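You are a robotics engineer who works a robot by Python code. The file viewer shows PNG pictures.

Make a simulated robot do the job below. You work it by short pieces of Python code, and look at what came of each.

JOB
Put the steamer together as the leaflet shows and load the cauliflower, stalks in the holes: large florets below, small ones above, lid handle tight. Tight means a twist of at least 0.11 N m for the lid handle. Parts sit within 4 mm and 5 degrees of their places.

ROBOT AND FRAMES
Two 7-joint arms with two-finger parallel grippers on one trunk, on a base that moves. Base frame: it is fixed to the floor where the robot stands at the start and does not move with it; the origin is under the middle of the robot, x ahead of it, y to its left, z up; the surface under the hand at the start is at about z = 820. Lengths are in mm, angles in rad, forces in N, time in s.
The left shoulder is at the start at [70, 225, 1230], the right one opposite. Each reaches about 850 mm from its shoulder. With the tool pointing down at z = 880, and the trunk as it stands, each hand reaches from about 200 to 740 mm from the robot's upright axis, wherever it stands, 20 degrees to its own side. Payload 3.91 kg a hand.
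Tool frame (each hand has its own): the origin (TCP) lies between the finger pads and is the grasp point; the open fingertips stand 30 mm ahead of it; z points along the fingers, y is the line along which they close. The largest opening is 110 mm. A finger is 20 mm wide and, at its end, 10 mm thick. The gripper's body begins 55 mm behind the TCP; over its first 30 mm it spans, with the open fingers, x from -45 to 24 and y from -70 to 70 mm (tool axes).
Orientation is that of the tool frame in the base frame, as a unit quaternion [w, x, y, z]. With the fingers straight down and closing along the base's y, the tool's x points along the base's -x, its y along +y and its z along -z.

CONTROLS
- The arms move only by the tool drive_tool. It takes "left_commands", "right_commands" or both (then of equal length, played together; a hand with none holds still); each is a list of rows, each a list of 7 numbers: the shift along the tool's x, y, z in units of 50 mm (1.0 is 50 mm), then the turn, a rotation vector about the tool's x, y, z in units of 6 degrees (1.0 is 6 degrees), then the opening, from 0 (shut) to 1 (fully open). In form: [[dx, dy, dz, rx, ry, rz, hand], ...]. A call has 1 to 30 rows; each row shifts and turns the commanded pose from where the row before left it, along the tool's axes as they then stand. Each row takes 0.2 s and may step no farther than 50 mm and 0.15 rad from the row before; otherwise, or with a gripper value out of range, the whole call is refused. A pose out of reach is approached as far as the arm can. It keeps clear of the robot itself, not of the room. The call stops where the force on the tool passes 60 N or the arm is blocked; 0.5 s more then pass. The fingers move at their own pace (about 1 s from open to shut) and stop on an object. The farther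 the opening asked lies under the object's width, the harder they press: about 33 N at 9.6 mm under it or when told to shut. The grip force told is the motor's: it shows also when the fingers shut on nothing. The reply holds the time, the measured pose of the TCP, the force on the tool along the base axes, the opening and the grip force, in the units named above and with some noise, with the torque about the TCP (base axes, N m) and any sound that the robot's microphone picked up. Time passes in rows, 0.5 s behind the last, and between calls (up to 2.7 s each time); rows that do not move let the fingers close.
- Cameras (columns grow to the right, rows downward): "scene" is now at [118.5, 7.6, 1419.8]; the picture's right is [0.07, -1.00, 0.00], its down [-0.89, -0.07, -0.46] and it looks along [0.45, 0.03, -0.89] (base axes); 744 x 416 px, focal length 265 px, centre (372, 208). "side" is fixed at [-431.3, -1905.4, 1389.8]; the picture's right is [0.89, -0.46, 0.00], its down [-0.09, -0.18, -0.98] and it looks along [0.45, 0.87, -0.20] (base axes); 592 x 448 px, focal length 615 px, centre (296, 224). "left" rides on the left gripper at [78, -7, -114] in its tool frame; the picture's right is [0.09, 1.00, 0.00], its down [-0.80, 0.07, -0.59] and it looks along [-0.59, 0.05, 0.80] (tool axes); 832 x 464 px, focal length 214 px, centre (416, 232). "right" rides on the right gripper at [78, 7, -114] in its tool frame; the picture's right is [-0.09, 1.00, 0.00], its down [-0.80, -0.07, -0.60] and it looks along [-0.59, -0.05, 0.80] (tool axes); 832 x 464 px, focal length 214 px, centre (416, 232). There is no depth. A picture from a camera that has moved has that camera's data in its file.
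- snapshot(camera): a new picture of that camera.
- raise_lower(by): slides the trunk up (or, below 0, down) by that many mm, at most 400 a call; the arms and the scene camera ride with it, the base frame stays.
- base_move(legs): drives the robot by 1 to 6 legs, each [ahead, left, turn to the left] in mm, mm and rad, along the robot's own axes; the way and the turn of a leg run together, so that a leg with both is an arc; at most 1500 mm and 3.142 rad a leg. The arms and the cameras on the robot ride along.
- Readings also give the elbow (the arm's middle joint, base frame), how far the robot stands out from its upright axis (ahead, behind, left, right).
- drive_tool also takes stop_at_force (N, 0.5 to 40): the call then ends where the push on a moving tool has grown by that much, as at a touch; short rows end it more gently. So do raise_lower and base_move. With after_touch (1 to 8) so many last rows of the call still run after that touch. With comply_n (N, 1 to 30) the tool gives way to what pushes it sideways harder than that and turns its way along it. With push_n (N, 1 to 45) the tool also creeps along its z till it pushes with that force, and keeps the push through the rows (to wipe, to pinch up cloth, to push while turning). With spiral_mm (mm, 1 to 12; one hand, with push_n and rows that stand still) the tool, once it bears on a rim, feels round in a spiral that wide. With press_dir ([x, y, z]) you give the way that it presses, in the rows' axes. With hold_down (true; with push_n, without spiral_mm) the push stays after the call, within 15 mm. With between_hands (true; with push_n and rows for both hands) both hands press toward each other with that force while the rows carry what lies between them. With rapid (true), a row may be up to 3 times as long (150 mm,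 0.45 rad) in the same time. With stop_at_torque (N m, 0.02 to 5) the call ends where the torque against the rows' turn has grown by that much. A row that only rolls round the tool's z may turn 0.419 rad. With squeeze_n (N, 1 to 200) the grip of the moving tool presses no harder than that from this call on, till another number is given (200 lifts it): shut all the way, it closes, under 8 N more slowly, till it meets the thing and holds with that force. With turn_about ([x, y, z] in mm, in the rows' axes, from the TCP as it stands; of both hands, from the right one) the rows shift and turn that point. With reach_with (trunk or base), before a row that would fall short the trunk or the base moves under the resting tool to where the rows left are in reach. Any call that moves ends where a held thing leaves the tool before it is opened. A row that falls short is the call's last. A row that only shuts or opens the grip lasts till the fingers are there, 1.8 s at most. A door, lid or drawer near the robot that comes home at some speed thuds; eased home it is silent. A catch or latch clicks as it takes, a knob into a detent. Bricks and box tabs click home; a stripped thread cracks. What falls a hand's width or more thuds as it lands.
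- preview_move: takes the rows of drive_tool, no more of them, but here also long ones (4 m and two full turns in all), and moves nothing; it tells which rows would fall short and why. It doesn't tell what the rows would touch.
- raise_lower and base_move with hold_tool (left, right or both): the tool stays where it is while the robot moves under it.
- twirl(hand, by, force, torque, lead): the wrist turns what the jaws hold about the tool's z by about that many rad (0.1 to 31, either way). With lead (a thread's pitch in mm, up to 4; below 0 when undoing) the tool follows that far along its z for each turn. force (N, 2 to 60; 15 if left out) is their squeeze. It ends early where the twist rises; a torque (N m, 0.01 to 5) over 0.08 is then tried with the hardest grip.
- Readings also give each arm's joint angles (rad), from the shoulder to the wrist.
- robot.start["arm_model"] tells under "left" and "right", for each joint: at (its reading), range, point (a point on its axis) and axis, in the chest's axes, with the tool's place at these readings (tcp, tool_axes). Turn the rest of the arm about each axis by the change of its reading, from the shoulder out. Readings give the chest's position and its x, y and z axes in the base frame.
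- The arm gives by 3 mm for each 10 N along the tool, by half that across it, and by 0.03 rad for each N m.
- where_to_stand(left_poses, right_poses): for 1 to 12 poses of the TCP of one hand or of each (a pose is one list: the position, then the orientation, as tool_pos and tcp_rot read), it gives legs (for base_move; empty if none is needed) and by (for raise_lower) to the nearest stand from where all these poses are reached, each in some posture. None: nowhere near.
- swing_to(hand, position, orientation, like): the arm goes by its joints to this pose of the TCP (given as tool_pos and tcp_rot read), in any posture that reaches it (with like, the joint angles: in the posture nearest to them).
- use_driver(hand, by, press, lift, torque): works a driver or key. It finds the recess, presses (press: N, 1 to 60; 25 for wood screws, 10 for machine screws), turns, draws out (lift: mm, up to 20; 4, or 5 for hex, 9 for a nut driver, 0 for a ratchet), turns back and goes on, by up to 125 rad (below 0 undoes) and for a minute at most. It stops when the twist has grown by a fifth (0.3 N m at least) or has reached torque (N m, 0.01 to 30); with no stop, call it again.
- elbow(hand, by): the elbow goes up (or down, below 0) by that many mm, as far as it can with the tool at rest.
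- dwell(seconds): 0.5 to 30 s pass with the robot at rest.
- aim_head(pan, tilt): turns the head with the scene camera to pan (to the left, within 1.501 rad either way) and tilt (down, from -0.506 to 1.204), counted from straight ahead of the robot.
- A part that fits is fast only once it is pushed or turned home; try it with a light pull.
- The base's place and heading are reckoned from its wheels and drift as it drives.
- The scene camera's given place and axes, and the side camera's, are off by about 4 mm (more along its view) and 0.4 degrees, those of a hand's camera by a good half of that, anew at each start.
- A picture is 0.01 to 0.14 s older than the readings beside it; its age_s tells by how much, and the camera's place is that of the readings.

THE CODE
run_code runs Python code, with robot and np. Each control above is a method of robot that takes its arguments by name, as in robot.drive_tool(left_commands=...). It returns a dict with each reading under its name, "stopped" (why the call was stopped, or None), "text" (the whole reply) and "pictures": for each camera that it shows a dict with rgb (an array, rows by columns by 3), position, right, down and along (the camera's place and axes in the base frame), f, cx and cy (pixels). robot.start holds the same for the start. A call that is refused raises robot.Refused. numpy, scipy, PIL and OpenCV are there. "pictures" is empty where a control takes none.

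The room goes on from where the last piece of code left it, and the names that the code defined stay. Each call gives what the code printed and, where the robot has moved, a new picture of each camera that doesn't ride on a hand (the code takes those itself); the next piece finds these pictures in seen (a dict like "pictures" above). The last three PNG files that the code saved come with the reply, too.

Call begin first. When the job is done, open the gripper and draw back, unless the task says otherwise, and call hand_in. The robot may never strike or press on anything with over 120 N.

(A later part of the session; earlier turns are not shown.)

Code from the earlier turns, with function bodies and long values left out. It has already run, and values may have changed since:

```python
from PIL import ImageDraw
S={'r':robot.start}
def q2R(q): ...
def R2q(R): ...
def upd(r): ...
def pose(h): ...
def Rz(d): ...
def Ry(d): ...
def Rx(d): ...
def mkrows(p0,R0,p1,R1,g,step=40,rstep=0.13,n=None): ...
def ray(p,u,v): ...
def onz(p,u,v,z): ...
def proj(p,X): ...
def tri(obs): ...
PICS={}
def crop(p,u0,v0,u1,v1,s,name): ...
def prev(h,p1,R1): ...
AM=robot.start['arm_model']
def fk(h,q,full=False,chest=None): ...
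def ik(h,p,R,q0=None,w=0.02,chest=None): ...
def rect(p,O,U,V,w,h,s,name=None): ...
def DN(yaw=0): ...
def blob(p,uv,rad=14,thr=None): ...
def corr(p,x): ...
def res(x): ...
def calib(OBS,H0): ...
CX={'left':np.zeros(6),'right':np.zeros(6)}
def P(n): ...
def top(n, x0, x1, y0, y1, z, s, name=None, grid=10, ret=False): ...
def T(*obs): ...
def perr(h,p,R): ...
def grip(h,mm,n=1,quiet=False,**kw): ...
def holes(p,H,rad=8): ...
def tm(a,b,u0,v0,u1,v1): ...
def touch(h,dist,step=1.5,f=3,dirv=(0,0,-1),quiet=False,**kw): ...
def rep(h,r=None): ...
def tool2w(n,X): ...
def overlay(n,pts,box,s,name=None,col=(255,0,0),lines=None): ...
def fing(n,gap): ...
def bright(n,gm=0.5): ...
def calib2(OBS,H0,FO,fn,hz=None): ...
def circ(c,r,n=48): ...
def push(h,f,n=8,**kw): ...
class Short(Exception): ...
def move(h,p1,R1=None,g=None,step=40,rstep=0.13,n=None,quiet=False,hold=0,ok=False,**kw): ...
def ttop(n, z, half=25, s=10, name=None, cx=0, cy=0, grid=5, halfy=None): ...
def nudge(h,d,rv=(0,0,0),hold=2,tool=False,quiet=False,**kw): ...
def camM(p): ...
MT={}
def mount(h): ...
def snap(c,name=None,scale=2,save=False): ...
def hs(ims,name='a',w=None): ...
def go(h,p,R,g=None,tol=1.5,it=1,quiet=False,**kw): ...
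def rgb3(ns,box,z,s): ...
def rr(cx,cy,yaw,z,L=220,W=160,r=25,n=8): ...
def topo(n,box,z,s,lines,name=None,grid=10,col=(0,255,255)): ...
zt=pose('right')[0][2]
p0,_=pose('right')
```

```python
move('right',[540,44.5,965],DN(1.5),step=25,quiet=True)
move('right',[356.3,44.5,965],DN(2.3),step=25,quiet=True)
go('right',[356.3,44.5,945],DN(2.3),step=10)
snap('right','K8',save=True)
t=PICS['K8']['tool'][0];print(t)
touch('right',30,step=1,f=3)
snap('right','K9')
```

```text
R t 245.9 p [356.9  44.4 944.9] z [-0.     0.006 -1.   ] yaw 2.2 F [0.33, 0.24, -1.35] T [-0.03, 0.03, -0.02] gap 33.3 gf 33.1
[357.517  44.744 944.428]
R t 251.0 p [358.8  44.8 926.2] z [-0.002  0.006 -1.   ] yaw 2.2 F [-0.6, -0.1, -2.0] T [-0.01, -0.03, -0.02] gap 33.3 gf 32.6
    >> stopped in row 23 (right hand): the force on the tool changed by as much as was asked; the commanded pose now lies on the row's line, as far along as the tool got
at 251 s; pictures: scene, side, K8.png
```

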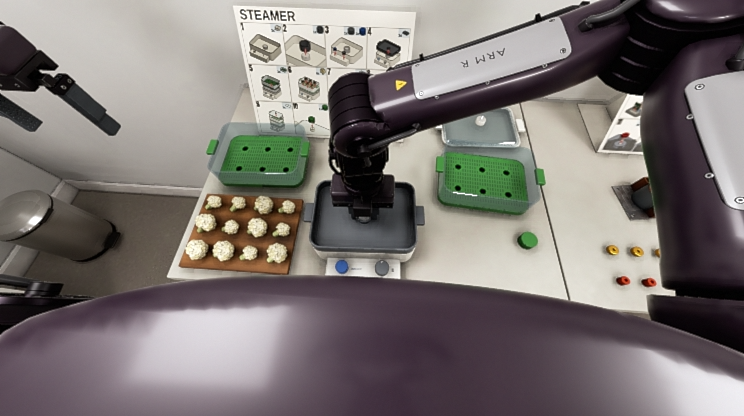

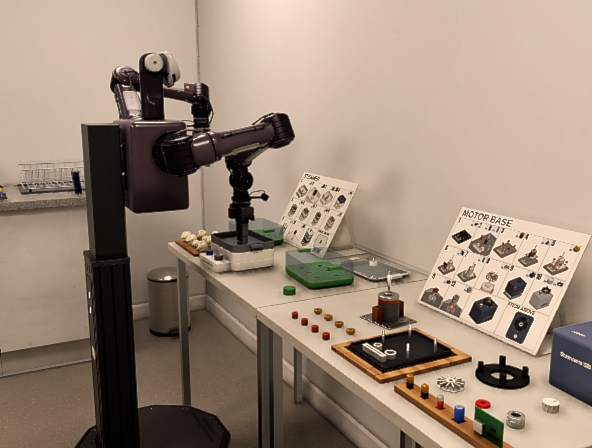

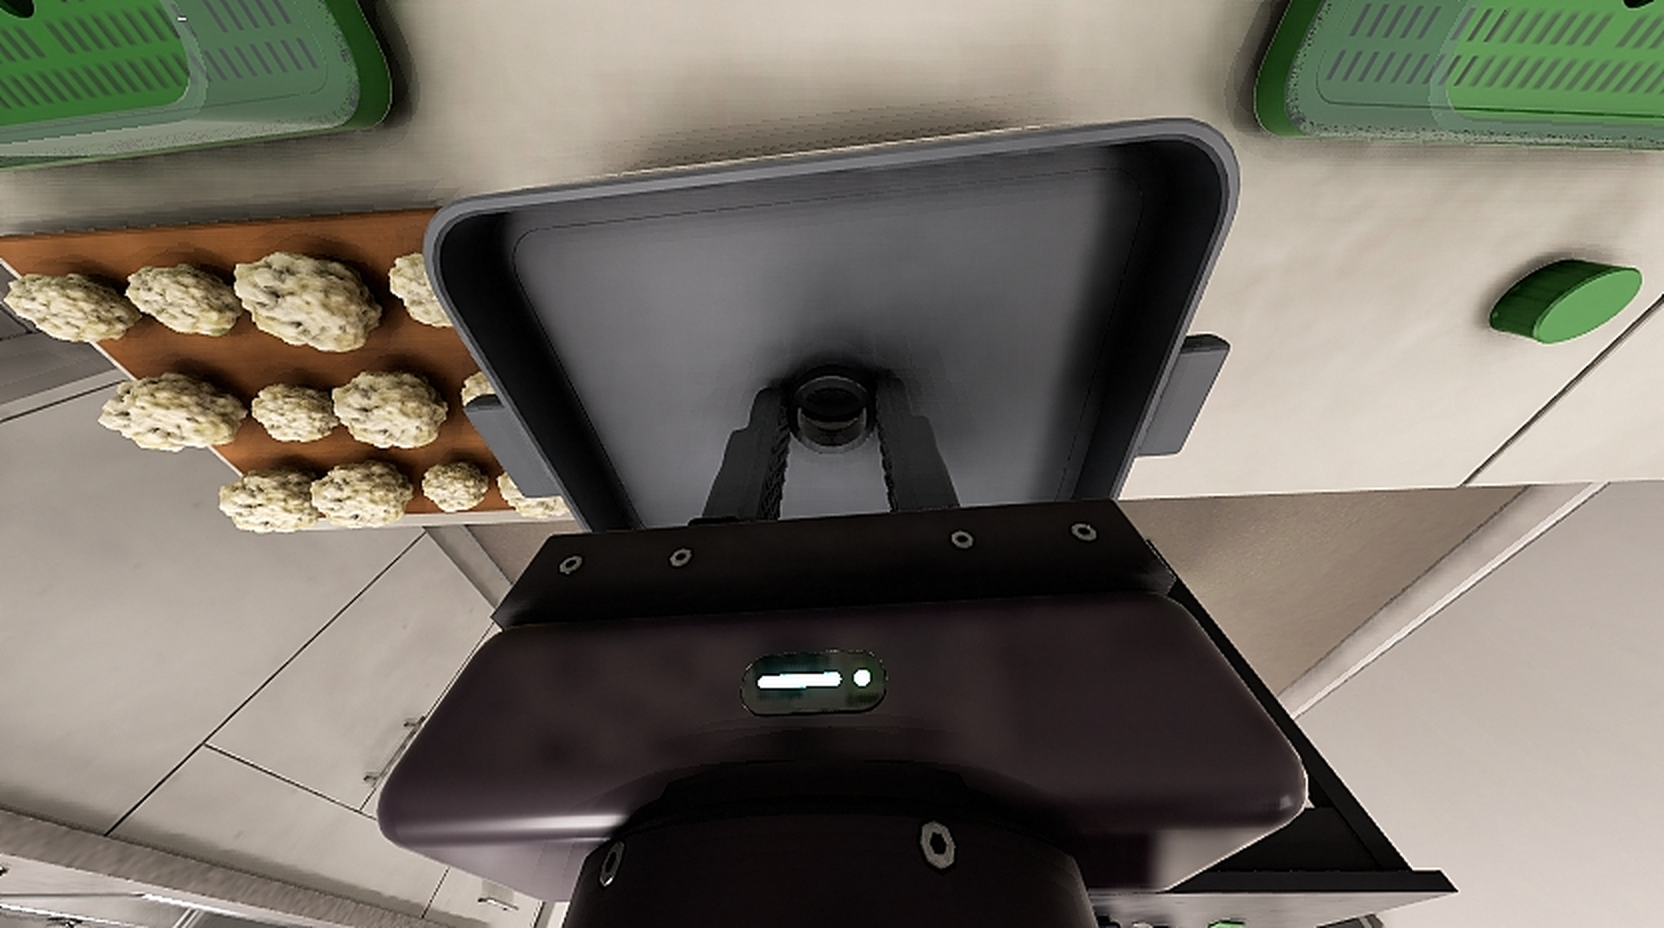

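```python
push('right',8,n=7)
grip('right',55,n=2)
p0,_=pose('right')
move('right',[p0[0],p0[1],990],DN(2.3),step=25,quiet=True)
go('right',[340,44,990],DN(2.3),g=1,quiet=True);snap('right','K10')
go('right',[420,-120,985],DN(2.3),g=1,quiet=True);snap('right','K11',save=True)
snap('left','K12',save=True)
topo('K10',(260,450,-90,180),914,5.5,[rr(357,44,2.3,914)],'b');
```

```text
R t 252.6 p [358.7  44.9 926.1] z [-0.     0.006 -1.   ] yaw 2.2 F [-0.39, -1.02, 6.43] T [0.02, 0.05, -0.03] gap 33.3 gf 33.1
R t 254.1 p [359.2  44.7 926.1] z [-0.002  0.006 -1.   ] yaw 2.2 F [-0.38, -0.02, -0.74] T [-0.03, 0.02, 0.01] gap 55.1 gf 0.1
at 259 s; pictures: scene, side, K11.png, K12.png, b.png
```

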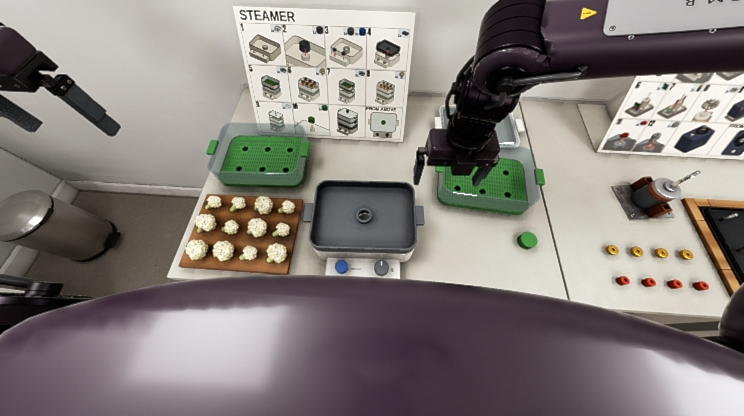

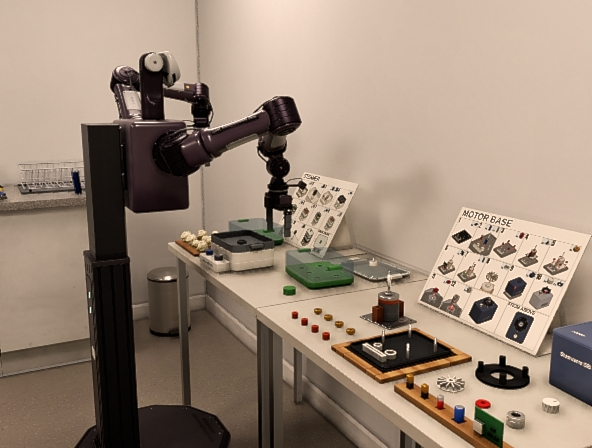

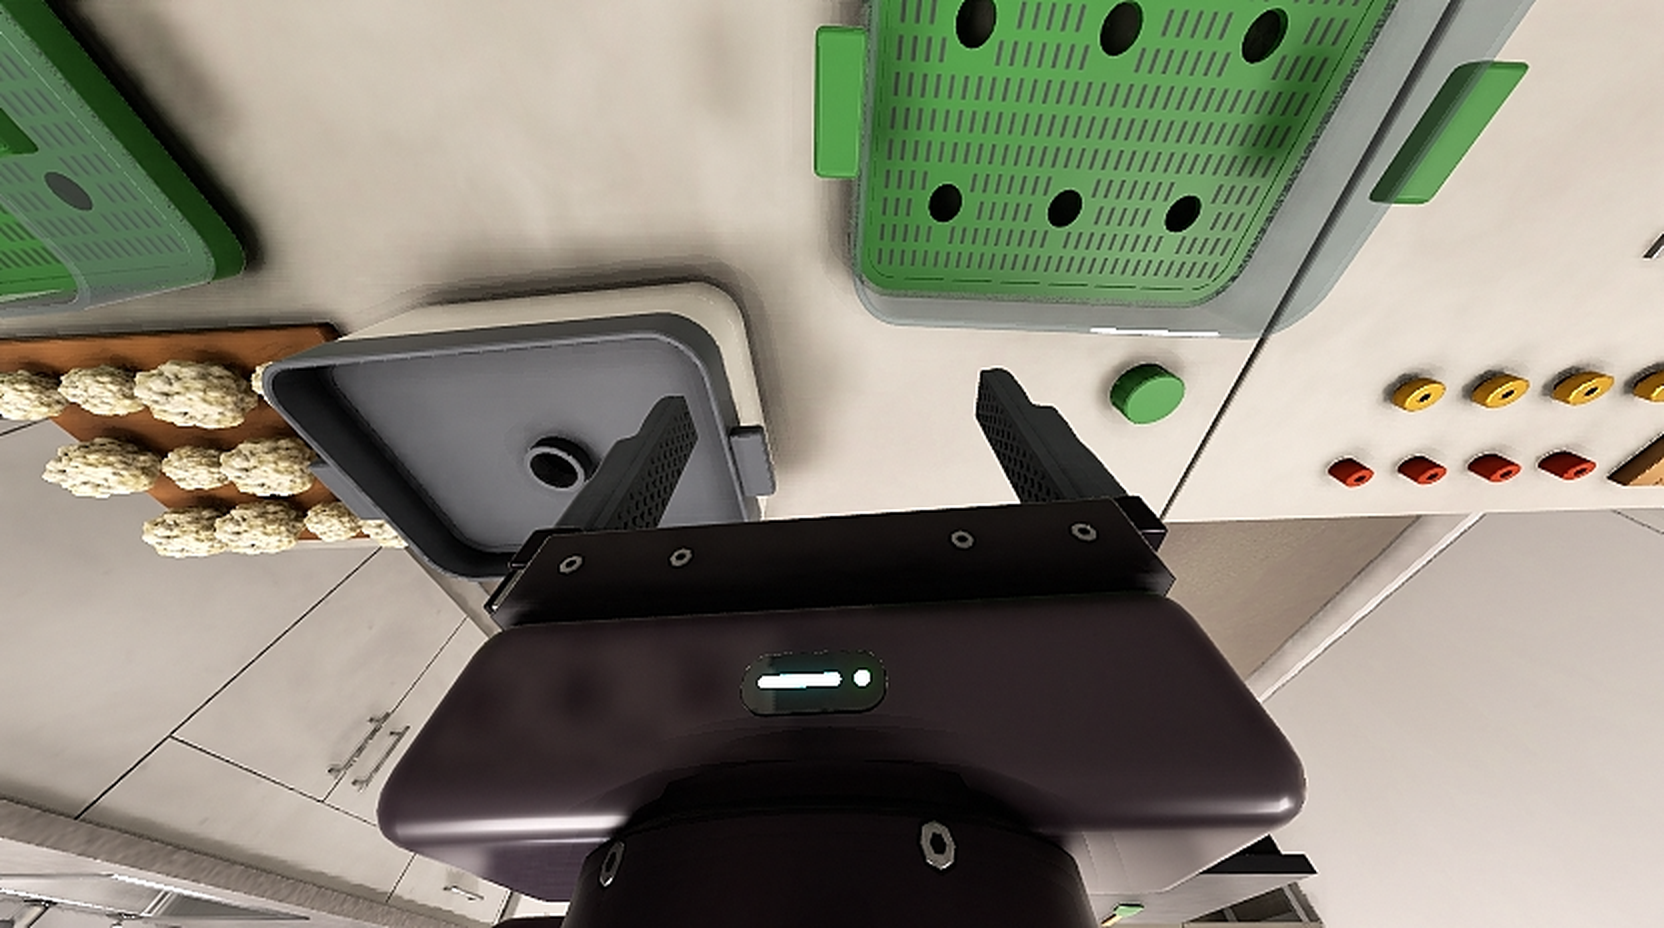

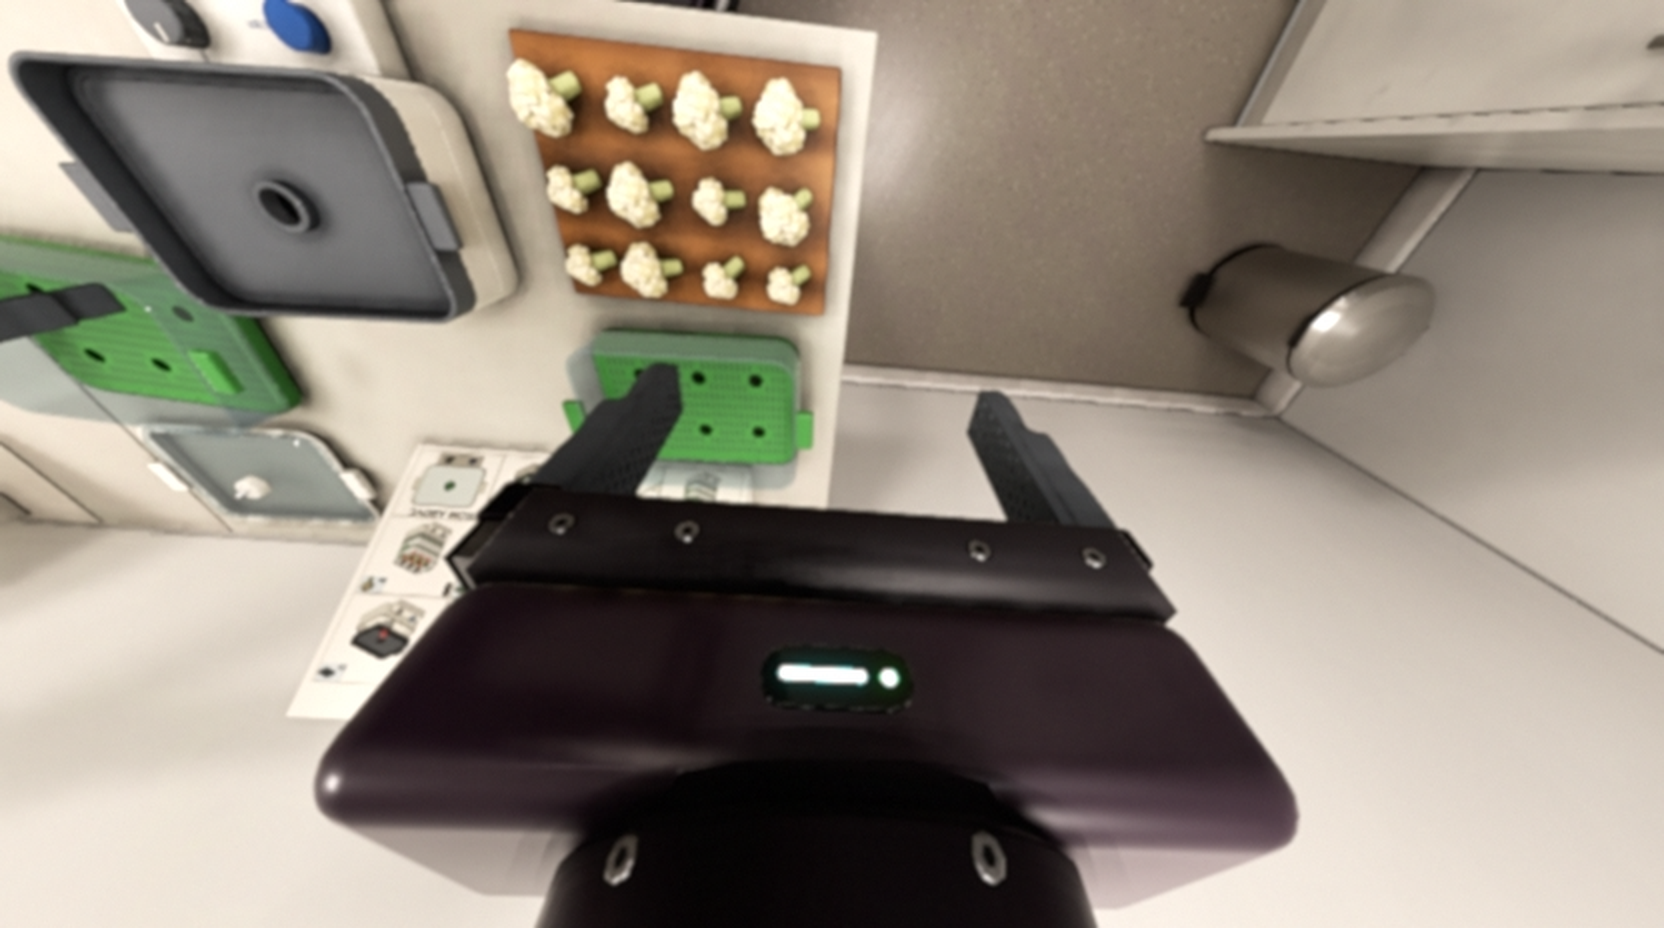

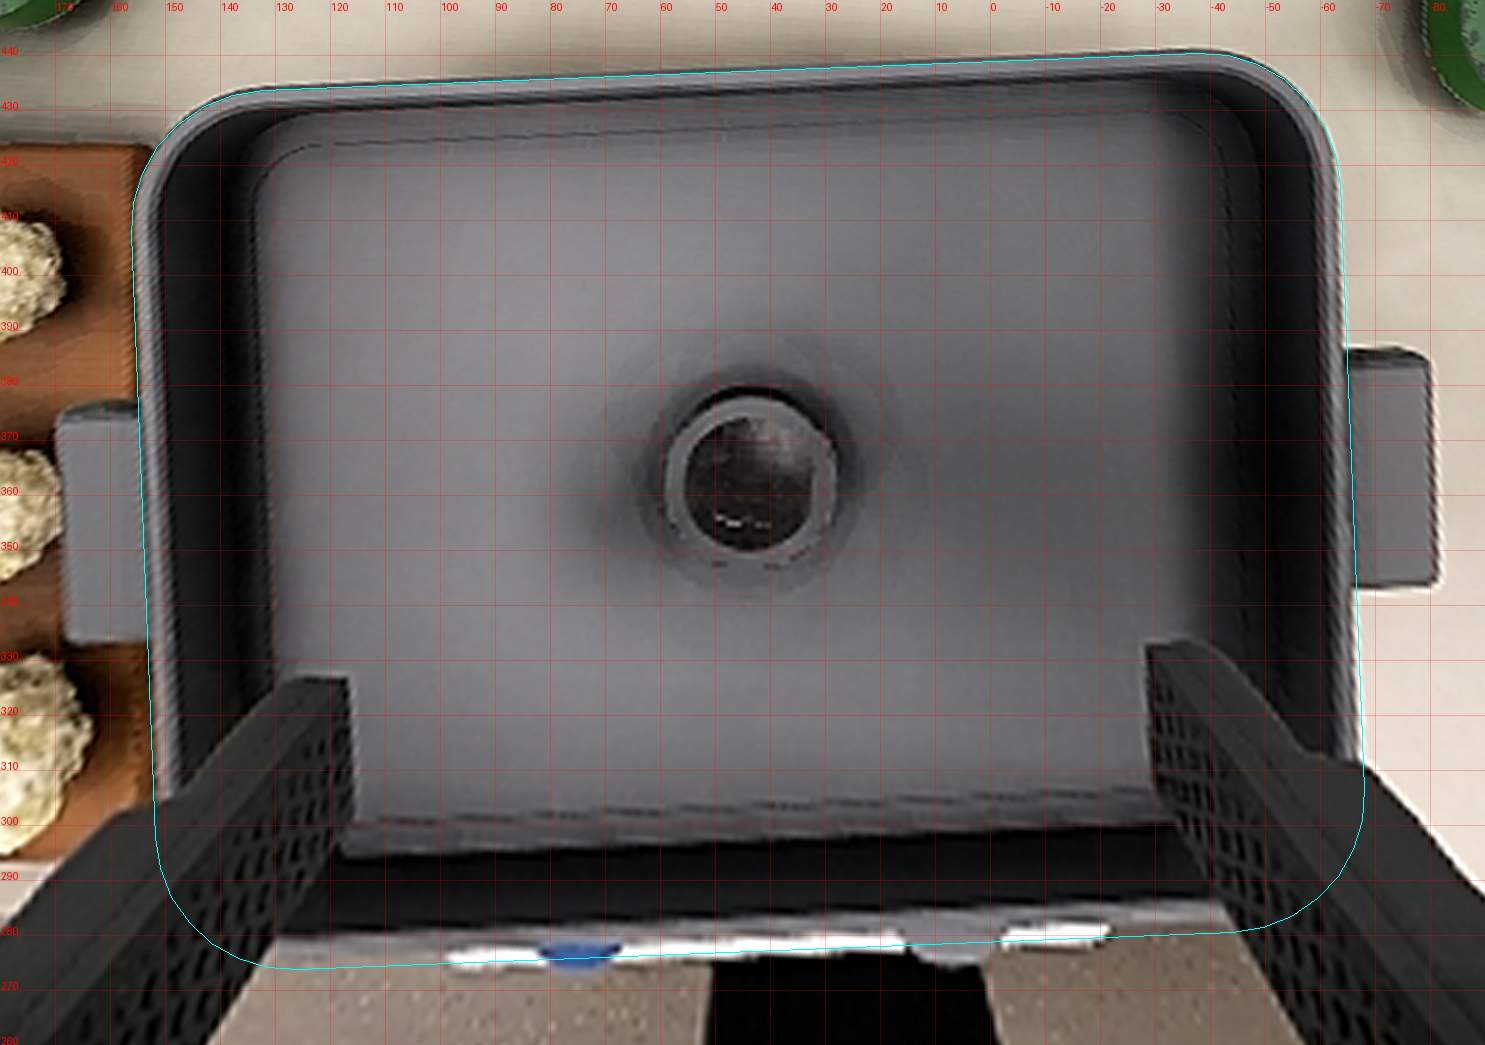

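```python
p=P('D2')
HL0=np.array([onz(p,u,v,841.7) for u,v in [(146,121),(190,115),(236,107),(186,171),(224,166),(265,161)]]);print(HL0)
for n in ['K3','D2','D3','A1']:
    print(n,holes(P(n),HL0,12)[:,:2].round(1).tolist())
a=[rgb3(['A4','D1','D0'],(400,610,-390,-100),z,2.8) for z in(885,892)]
b=[rgb3(['K3','D2','A1'],(420,630,190,480),z,2.8) for z in(885,892)]
hs(a+b,w=2)
hs([top('C0',420,590,-360,-130,841.7,3.6),top('K3',440,610,215,445,841.7,3.6)],'b')
```

```text
[[562.717 391.761 841.7  ]
 [563.911 330.507 841.7  ]
 [566.889 267.354 841.7  ]
 [496.328 388.799 841.7  ]
 [498.269 328.524 841.7  ]
 [499.763 265.74  841.7  ]]
K3 [[562.7, 393.7], [565.0, 331.3], [567.3, 268.9], [496.4, 391.1], [498.7, 328.7], [501.0, 266.3]]
D2 [[561.8, 392.3], [564.1, 330.1], [566.4, 268.0], [495.7, 389.6], [498.0, 327.5], [500.2, 265.4]]
D3 [[562.0, 390.5], [564.3, 328.5], [566.6, 267.1], [496.2, 388.0], [498.5, 326.0], [500.8, 264.3]]
A1 [[562.4, 392.7], [564.6, 330.4], [566.9, 270.4], [496.2, 390.0], [498.5, 327.9], [500.7, 267.8]]
at 259 s; pictures: a.png, b.png
```

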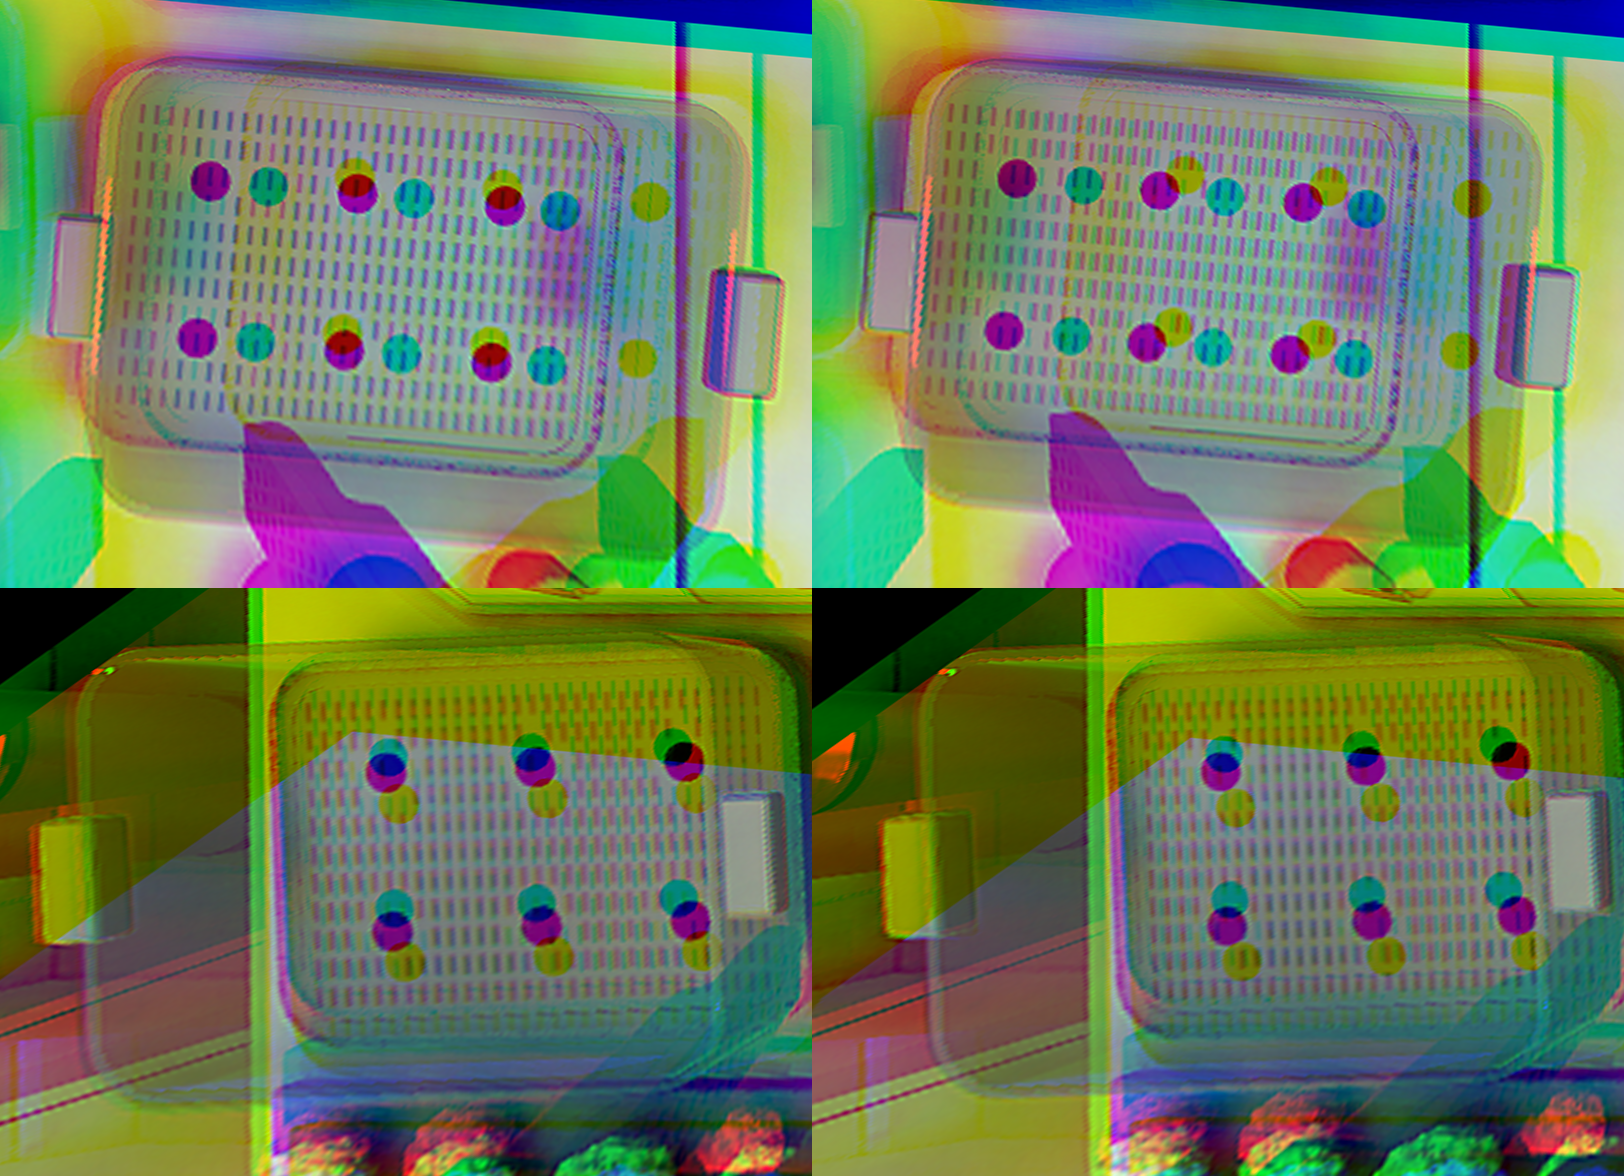

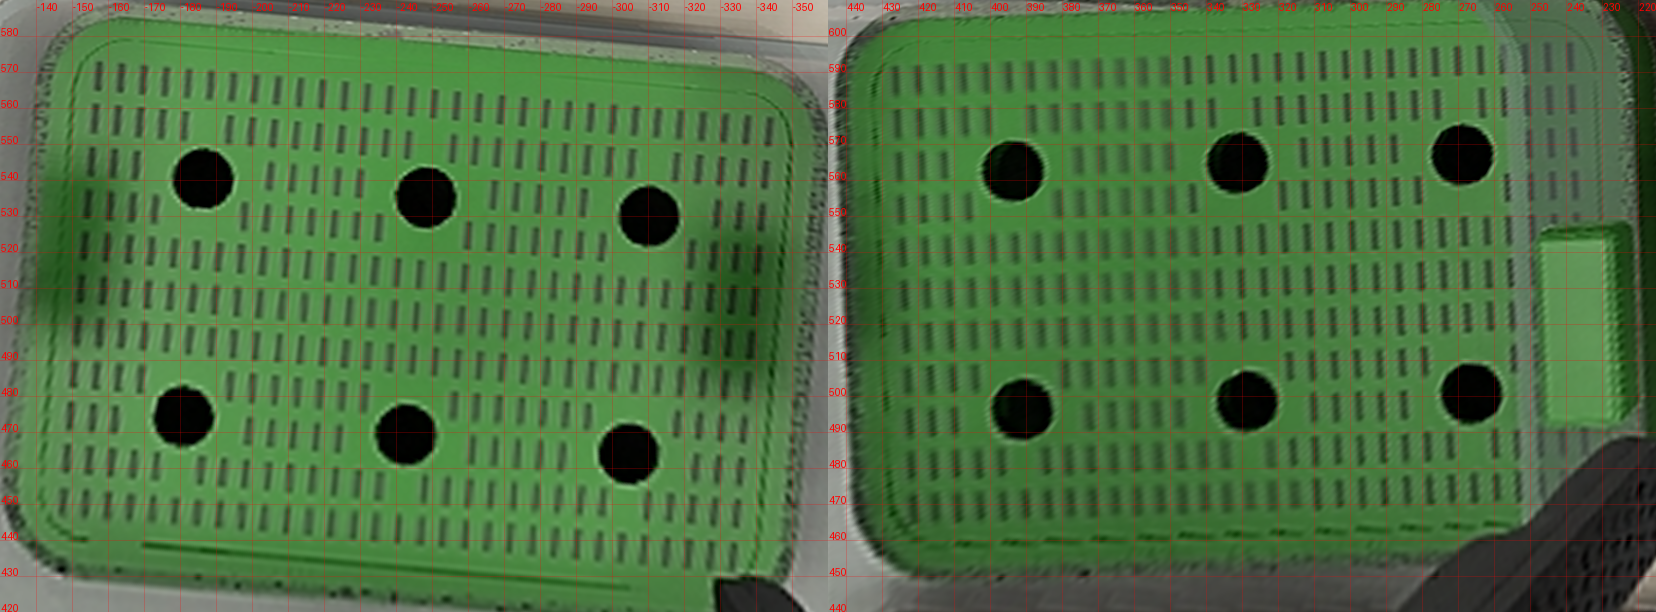

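```python
move('right',[420,-250,1060],DN(0),quiet=True)
HL=np.array([[562.2,392.0,842],[564.5,330,842],[566.8,268,842],[496.2,389.6,842],[498.5,327.6,842],[500.7,265.7,842]])
CL=[];OL=[]
for k,(pp,yaw) in enumerate([([480,400,1060],179),([550,330,1020],179),([530,270,1010],130),([520,300,1030],70),([490,330,1010],0),([480,200,1040],0),([480,450,1040],0),([520,350,1030],-70)]):
    try:
        move('left',pp,DN(yaw),hold=3,quiet=True)
    except Short as e:
        print(k,e);continue
    n='CL%d'%k;snap('left',n);CL.append(n);print(pp,pose('left')[0],S['r']['left_joint angles'])
hs([PICS[n]['rgb'][:300] for n in CL],w=2)
```

```text
[480, 400, 1060] [ 478.4  396.1 1063.2] [-0.494, 2.377, 0.246, 1.73, -1.047, 0.616, 2.192]
[550, 330, 1020] [ 547.5  329.3 1020.4] [-0.881, 2.494, 0.569, 1.501, -1.068, 0.567, 2.279]
[530, 270, 1010] [ 531.4  276.1 1008.2] [-0.902, 2.506, 0.667, 1.632, -1.066, 0.483, 1.576]
[520, 300, 1030] [ 521.2  297.2 1029.1] [-0.82, 2.459, 0.62, 1.658, -1.101, 0.524, 0.48]
[490, 330, 1010] [ 489.5  332.5 1010.5] [-0.733, 2.365, 0.483, 1.775, -1.04, 0.461, -0.761]
[480, 200, 1040] [ 480.6  200.1 1040.3] [-0.843, 2.517, 0.834, 1.861, -1.157, 0.466, -0.456]
[480, 450, 1040] [ 481.3  447.5 1038.1] [-0.618, 2.201, 0.377, 1.585, -1.215, 0.492, -1.157]
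[520, 350, 1030] [ 517.8  349.8 1029. ] [-0.757, 2.403, 0.497, 1.628, -1.073, 0.541, -2.073]
at 278 s; pictures: scene, side, a.png
```

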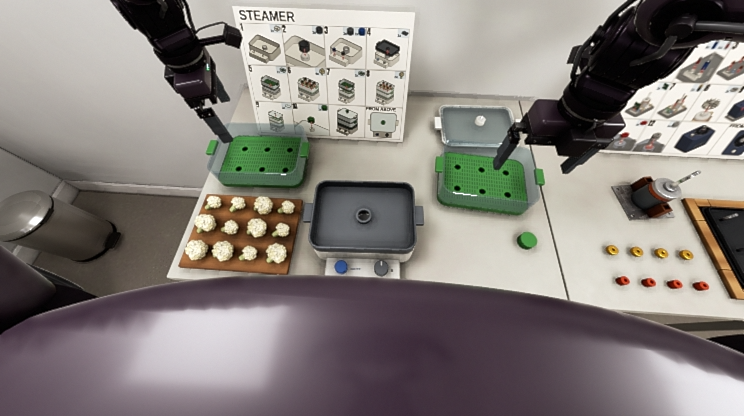

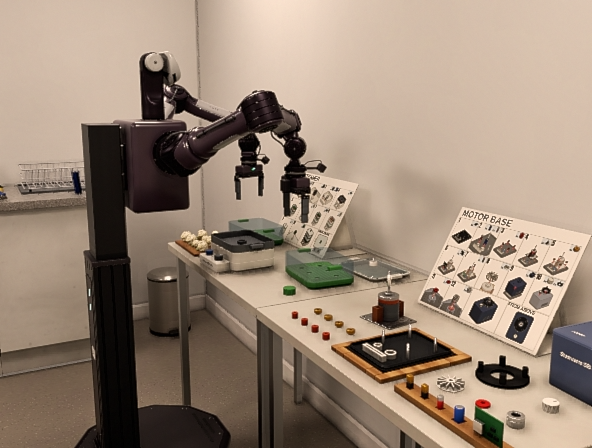

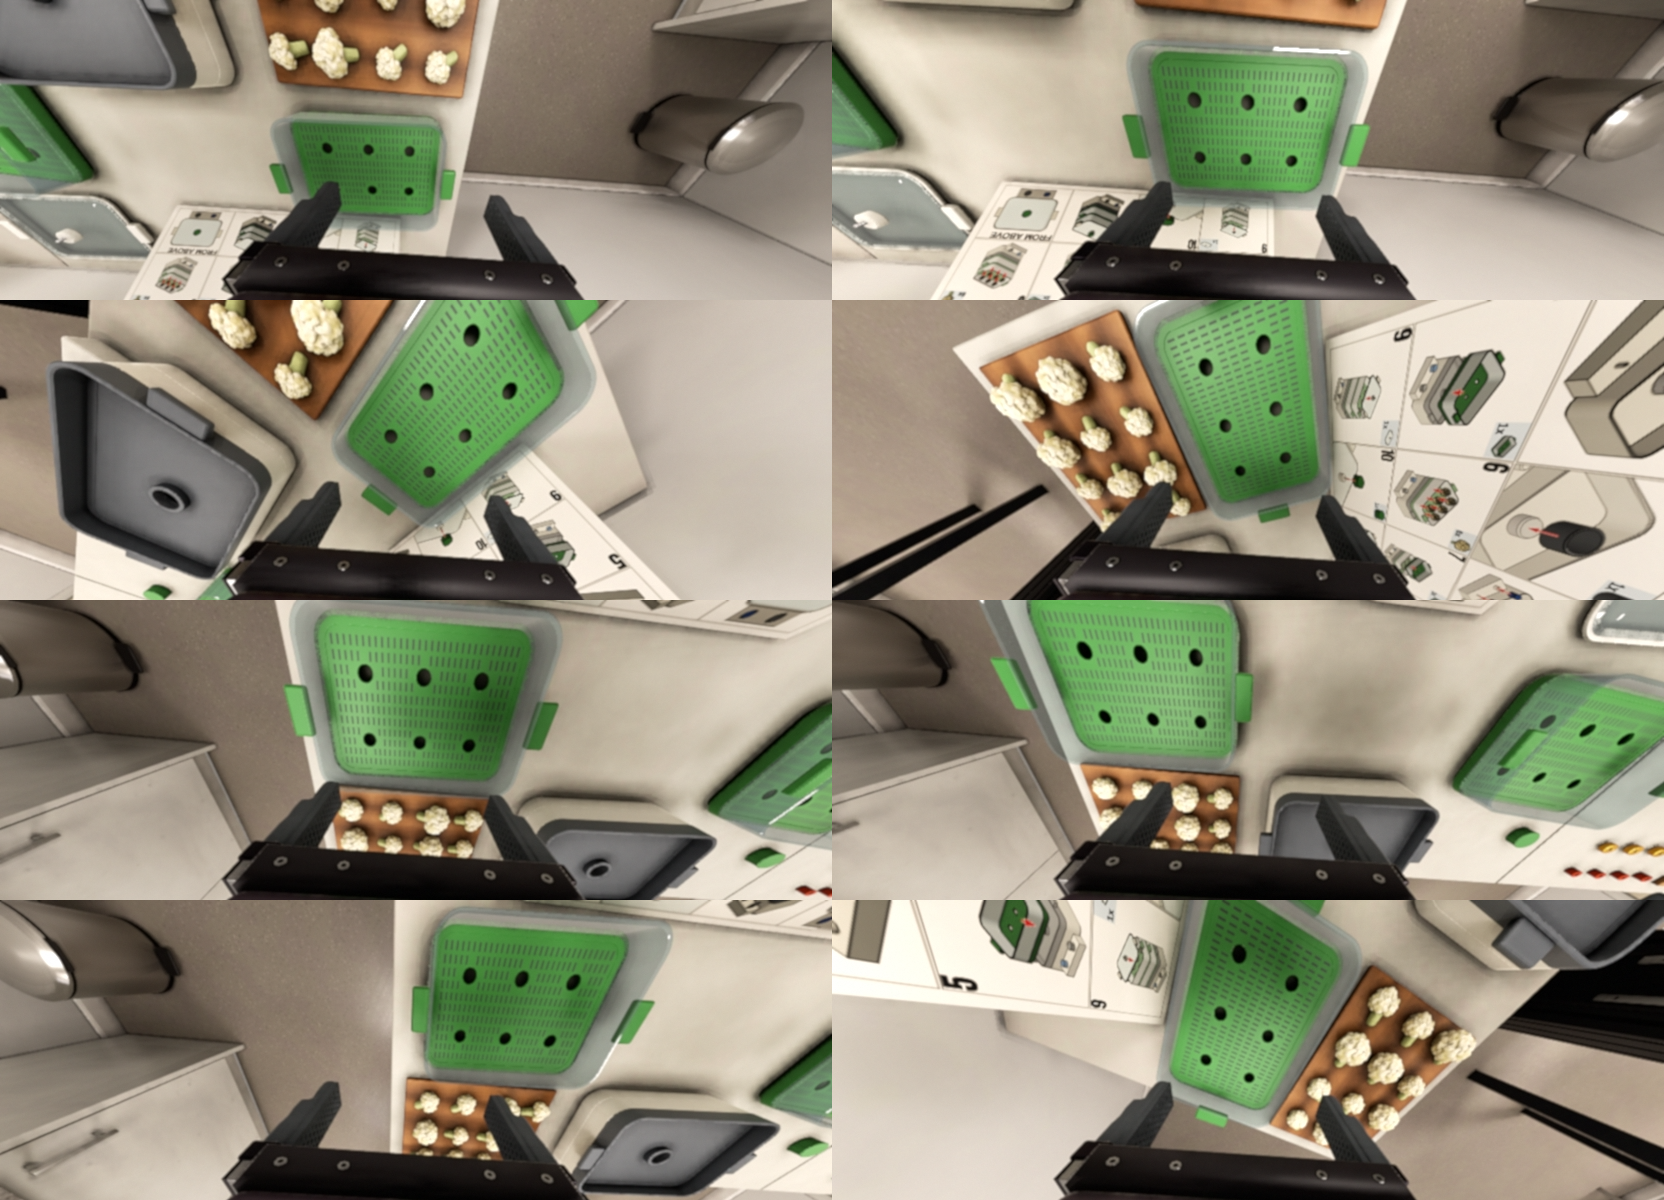

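```python
mount('left')
for n in CL:
    p=PICS[n];R=camM(p)@MT['left'][1].T;p['tool']=(p['position']-R@MT['left'][0],R)
OL=[]
for n in CL:
    for j in range(6):
        if n=='CL0' and j==2: continue
        b=blob(PICS[n],proj(PICS[n],HL[j]),10)
        if b: OL.append((n,j,b[0]))
print(len(OL))
CX['left'],HL=calib(OL,HL)
overlay(bright('CL5'),[],(300,170,530,260),7,'a',lines=fing('CL5',110.4))
overlay(bright('CL7'),[],(300,170,530,260),7,'b',lines=fing('CL7',110.4));
```

```text
[  77.326   -6.326 -113.044] [[ 0.089 -0.801 -0.592]
 [ 0.996  0.071  0.053]
 [-0.001 -0.594  0.804]]
47
[0.786 1.373 1.091] [ 0.062 -0.064 -0.101] [0.483 1.273 1.645 0.002 0.002 0.002 0.36  0.369 2.278]
[[562.446 391.405 843.493]
 [564.656 329.646 843.529]
 [566.862 267.824 843.614]
 [496.833 388.993 843.489]
 [498.838 327.449 843.429]
 [501.284 265.436 843.513]]
[[ 0.07   0.327 -0.252 -0.891 -0.081 -0.183]
 [-0.045 -0.625  0.541  0.815  0.216 -0.127]
 [ 0.019 -0.286  0.399  1.238  2.068 -1.649]
 [ 0.729 -0.17   1.353 -0.7   -0.158  1.472]
 [-0.44   0.538 -0.214 -0.901 -0.566 -0.379]
 [-0.574  0.169 -0.642 -0.003 -1.947 -0.421]
 [-0.374  0.075 -0.415  0.136 -0.615 -0.519]
 [ 0.686  0.095 -0.671  0.578  0.805  1.366]]
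at 278 s; pictures: a.png, b.png
```

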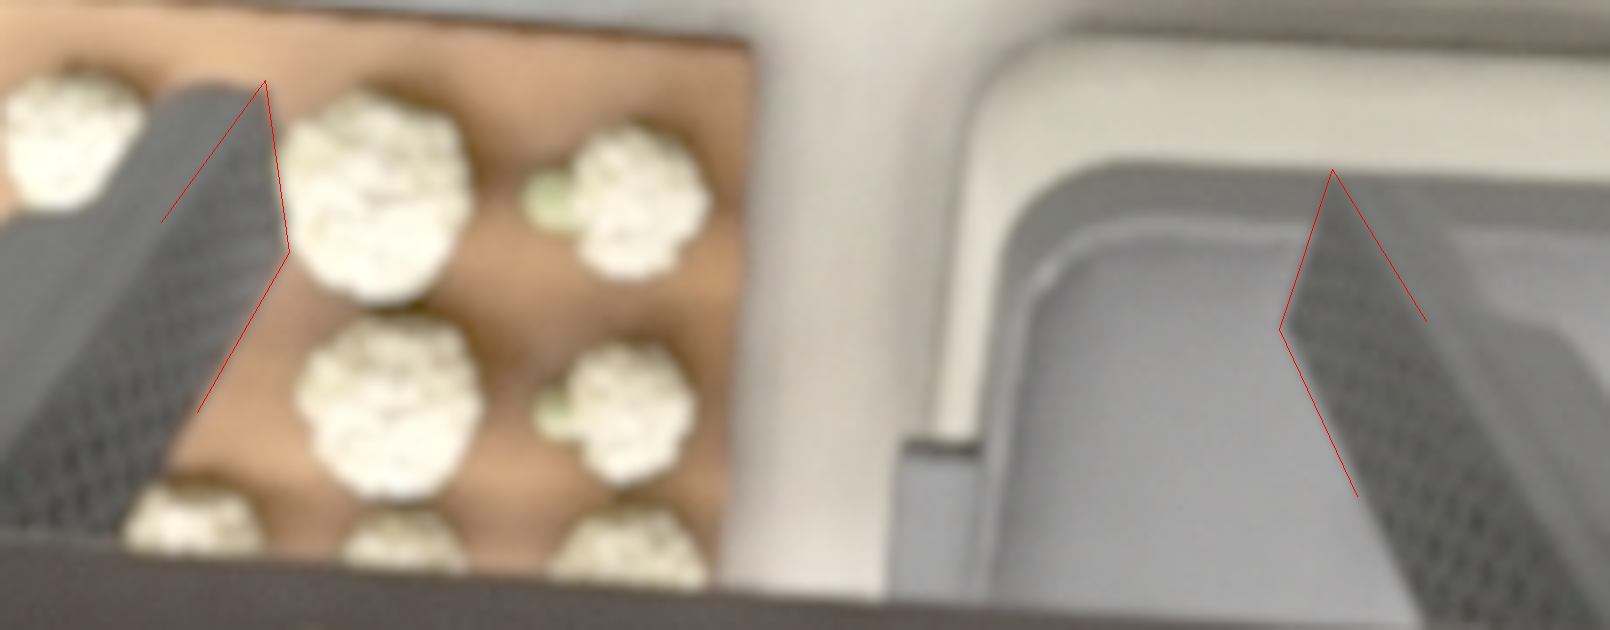

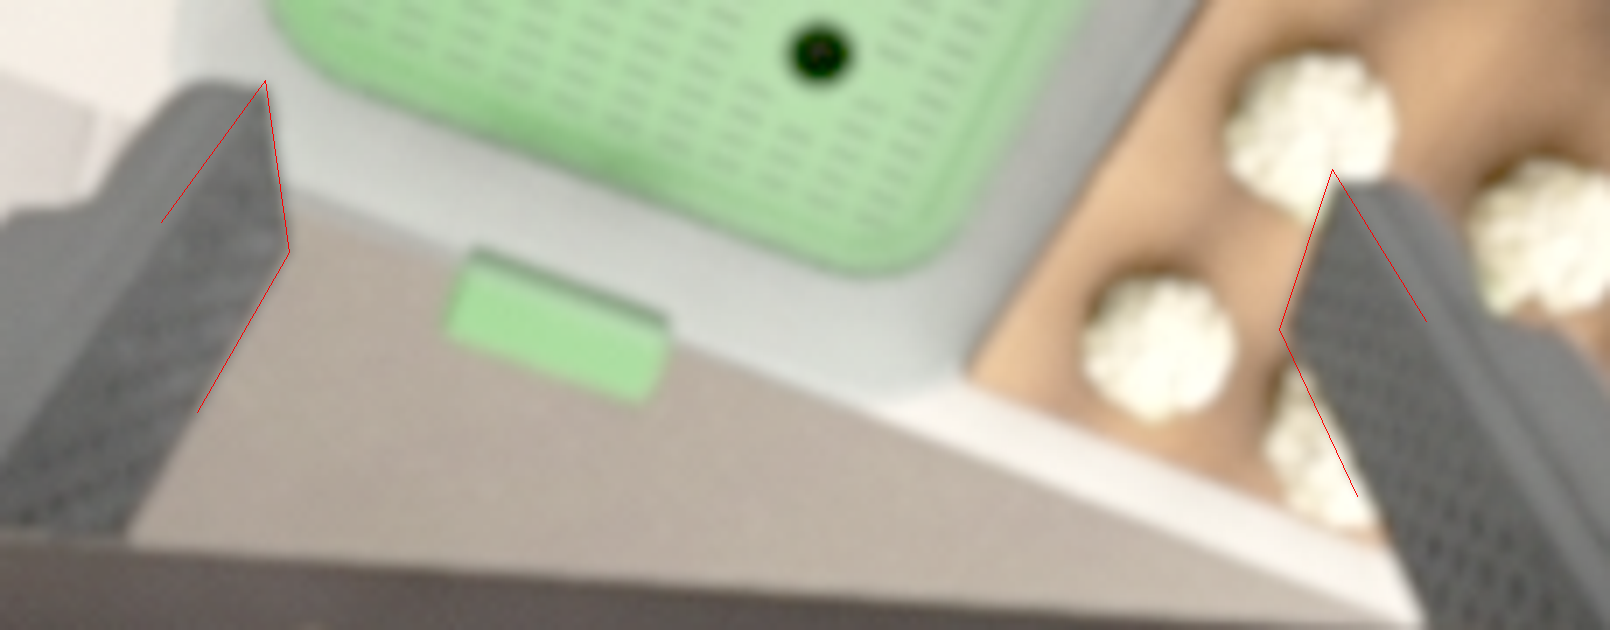

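```python
cB=HL.mean(0);print(cB)
gp=cB+Rz(2.05)@[78.5,0,0]
move('left',[gp[0]-20,gp[1],1000],DN(-88),g=30/110,quiet=True)
go('left',[gp[0],gp[1],945],DN(-87.95));snap('left','M1',save=True)
ttop('M1',PICS['M1']['tool'][0][2]-896,90,6,'a',halfy=70,cx=50,grid=10);
```

```text
[531.82  328.459 843.511]
Traceback (most recent call last):
  File "code53", line 5, in <module>
    go('left',[gp[0],gp[1],945],DN(-87.95));snap('left','M1',save=True)
    ~~^^^^^^^^^^^^^^^^^^^^^^^^^^^^^^^^^^^^^
  File "code39", line 4, in go
    r=move(h,p,R,g,quiet=True,hold=2,**kw)
  File "code34", line 11, in move
    if 'fall short' in t and not ok: raise Short('preview: '+t)
                                     ^^^^^^^^^^^^^^^^^^^^^^^^^^
Short: preview: left hand would fall short: row 1, 2 (row 1: joint 1, 2 at its end (1 is at the shoulder); short by 8.0 mm and 0.0 rad; another posture of the arm reaches the last pose; with reach_with the robot looks for a place from which the rows are in reach)
at 280 s; pictures: scene, side
```

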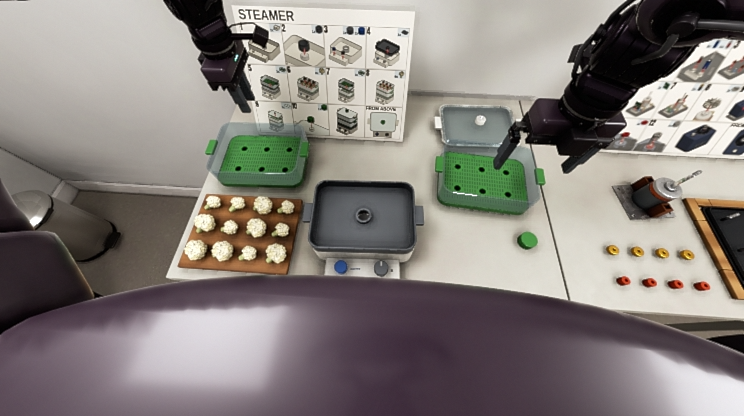

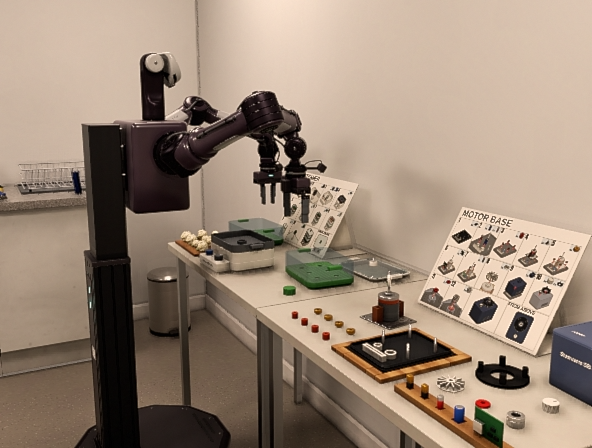

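```python
move('left',[400,430,1120],DN(0),quiet=True)
print(S['r']['left_joint angles'])
rg=np.array(AM['left']['range'])
for q0 in ([2.0,0.3,-1.9,1.8,-1.2,0.4,0],[2.0,0.3,1.9,1.8,-1.2,0.4,0],[2.0,0.3,1.9,1.8,1.2,0.4,0],[2.0,0.8,-2.3,1.8,-1.2,-0.4,0],[2.0,0.8,-2.3,1.8,1.2,0.4,0]):
    q,e,er=ik('left',np.array([400,430,1050.]),DN(0),np.array(q0),0.01);print(q,round(e,1),round(er,3),fk('left',q,True)[2][3])
for q0 in ([2.0,0.3,-1.9,1.8,-1.2,0.4,0],[2.0,0.3,1.9,1.8,-1.2,0.4,0]):
    q,e,er=ik('left',np.array([610,331,885.]),DN(-88),np.array(q0),0.01);print(q,round(e,1),round(er,3),fk('left',q,True)[2][3])
```

```text
[-0.056, 2.232, 0.065, 1.904, -1.311, 0.607, -1.112]
[ 2.582  1.26  -2.566  1.816 -1.466  0.274 -1.14 ] 26.3 0.038 [ 137.929  504.976 1314.269]
[ 1.944  0.131  2.566  1.131 -1.466  2.007 -2.153] 20.6 0.678 [ 351.257  272.594 1328.483]
[ 2.126 -0.282  1.905  1.916  1.23   0.444 -0.049] 0.0 0.0 [ 322.26   157.254 1385.209]
[ 2.582  1.26  -2.566  1.816 -1.466  0.274 -1.14 ] 26.3 0.038 [ 137.914  504.983 1314.254]
[ 1.871  1.187 -2.566  1.058  1.466  2.007  0.98 ] 28.7 0.836 [ 191.374  496.871 1256.784]
[ 1.802  0.451 -2.566  1.039 -0.837  0.6   -2.392] 0.0 0.0 [ 340.773  343.621 1283.034]
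[ 1.268  0.015  2.566  0.035 -1.466  2.007  3.002] 47.3 0.478 [ 350.562  238.383 1130.745]
at 283 s; pictures: scene, side
```

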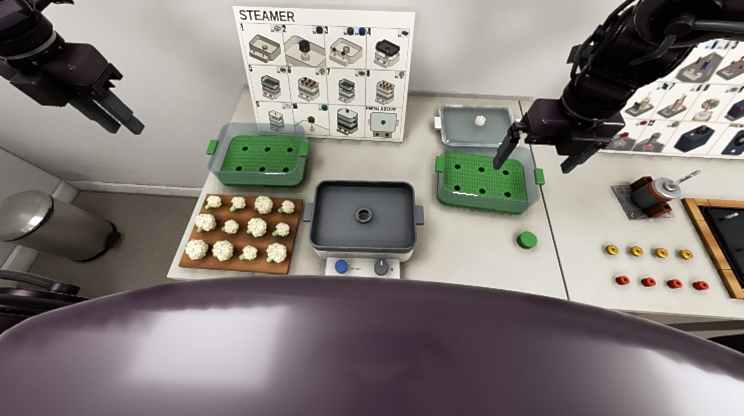

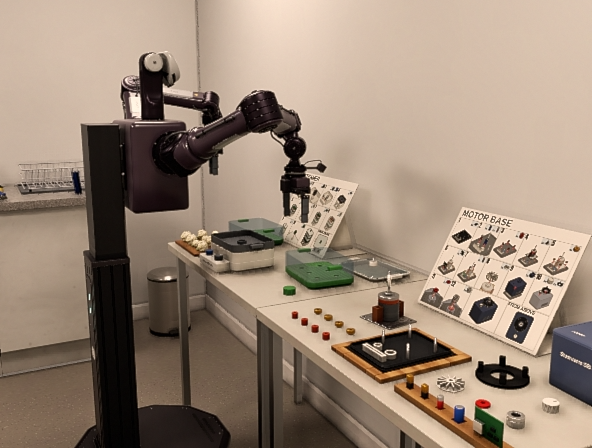

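```python
FV=[]
for k,(pp,R) in enumerate([([330,430,1000],DN(0)),([300,400,970],DN(0)),([300,290,990],DN(0)),([340,400,970],DN(90)),([400,400,970],DN(179)),([380,290,980],DN(179))]):
    try:
        move('left',pp,R,hold=3,quiet=True,g=1)
    except Short as e:
        print(k,e);continue
    n='FV%d'%k;snap('left',n);FV.append(n);print(pp,pose('left')[0],S['r']['left_joint angles'])
hs([PICS[n]['rgb'][:300] for n in FV],w=2)
top('FV3',220,440,200,460,850,6,'b',grid=20);
```

```text
[330, 430, 1000] [ 330.2  430.6 1001.1] [0.157, 2.091, -0.389, 2.166, -1.105, 0.314, -1.047]
[300, 400, 970] [301.  401.7 969.5] [0.197, 2.066, -0.499, 2.306, -1.042, 0.188, -0.96]
[300, 290, 990] [298.1 290.1 988.5] [-0.258, 2.028, 0.192, 2.503, -1.162, 0.187, -0.496]
[340, 400, 970] [342.2 396.7 969.6] [-0.028, 1.946, -0.192, 2.189, -1.173, 0.176, 0.618]
[400, 400, 970] [398.4 398.9 972. ] [-0.487, 1.957, 0.274, 1.977, -1.21, 0.215, 2.147]
[380, 290, 980] [381.6 289.9 977.2] [-0.648, 2.152, 0.492, 2.21, -1.11, 0.218, 2.567]
at 294 s; pictures: scene, side, a.png, b.png
```

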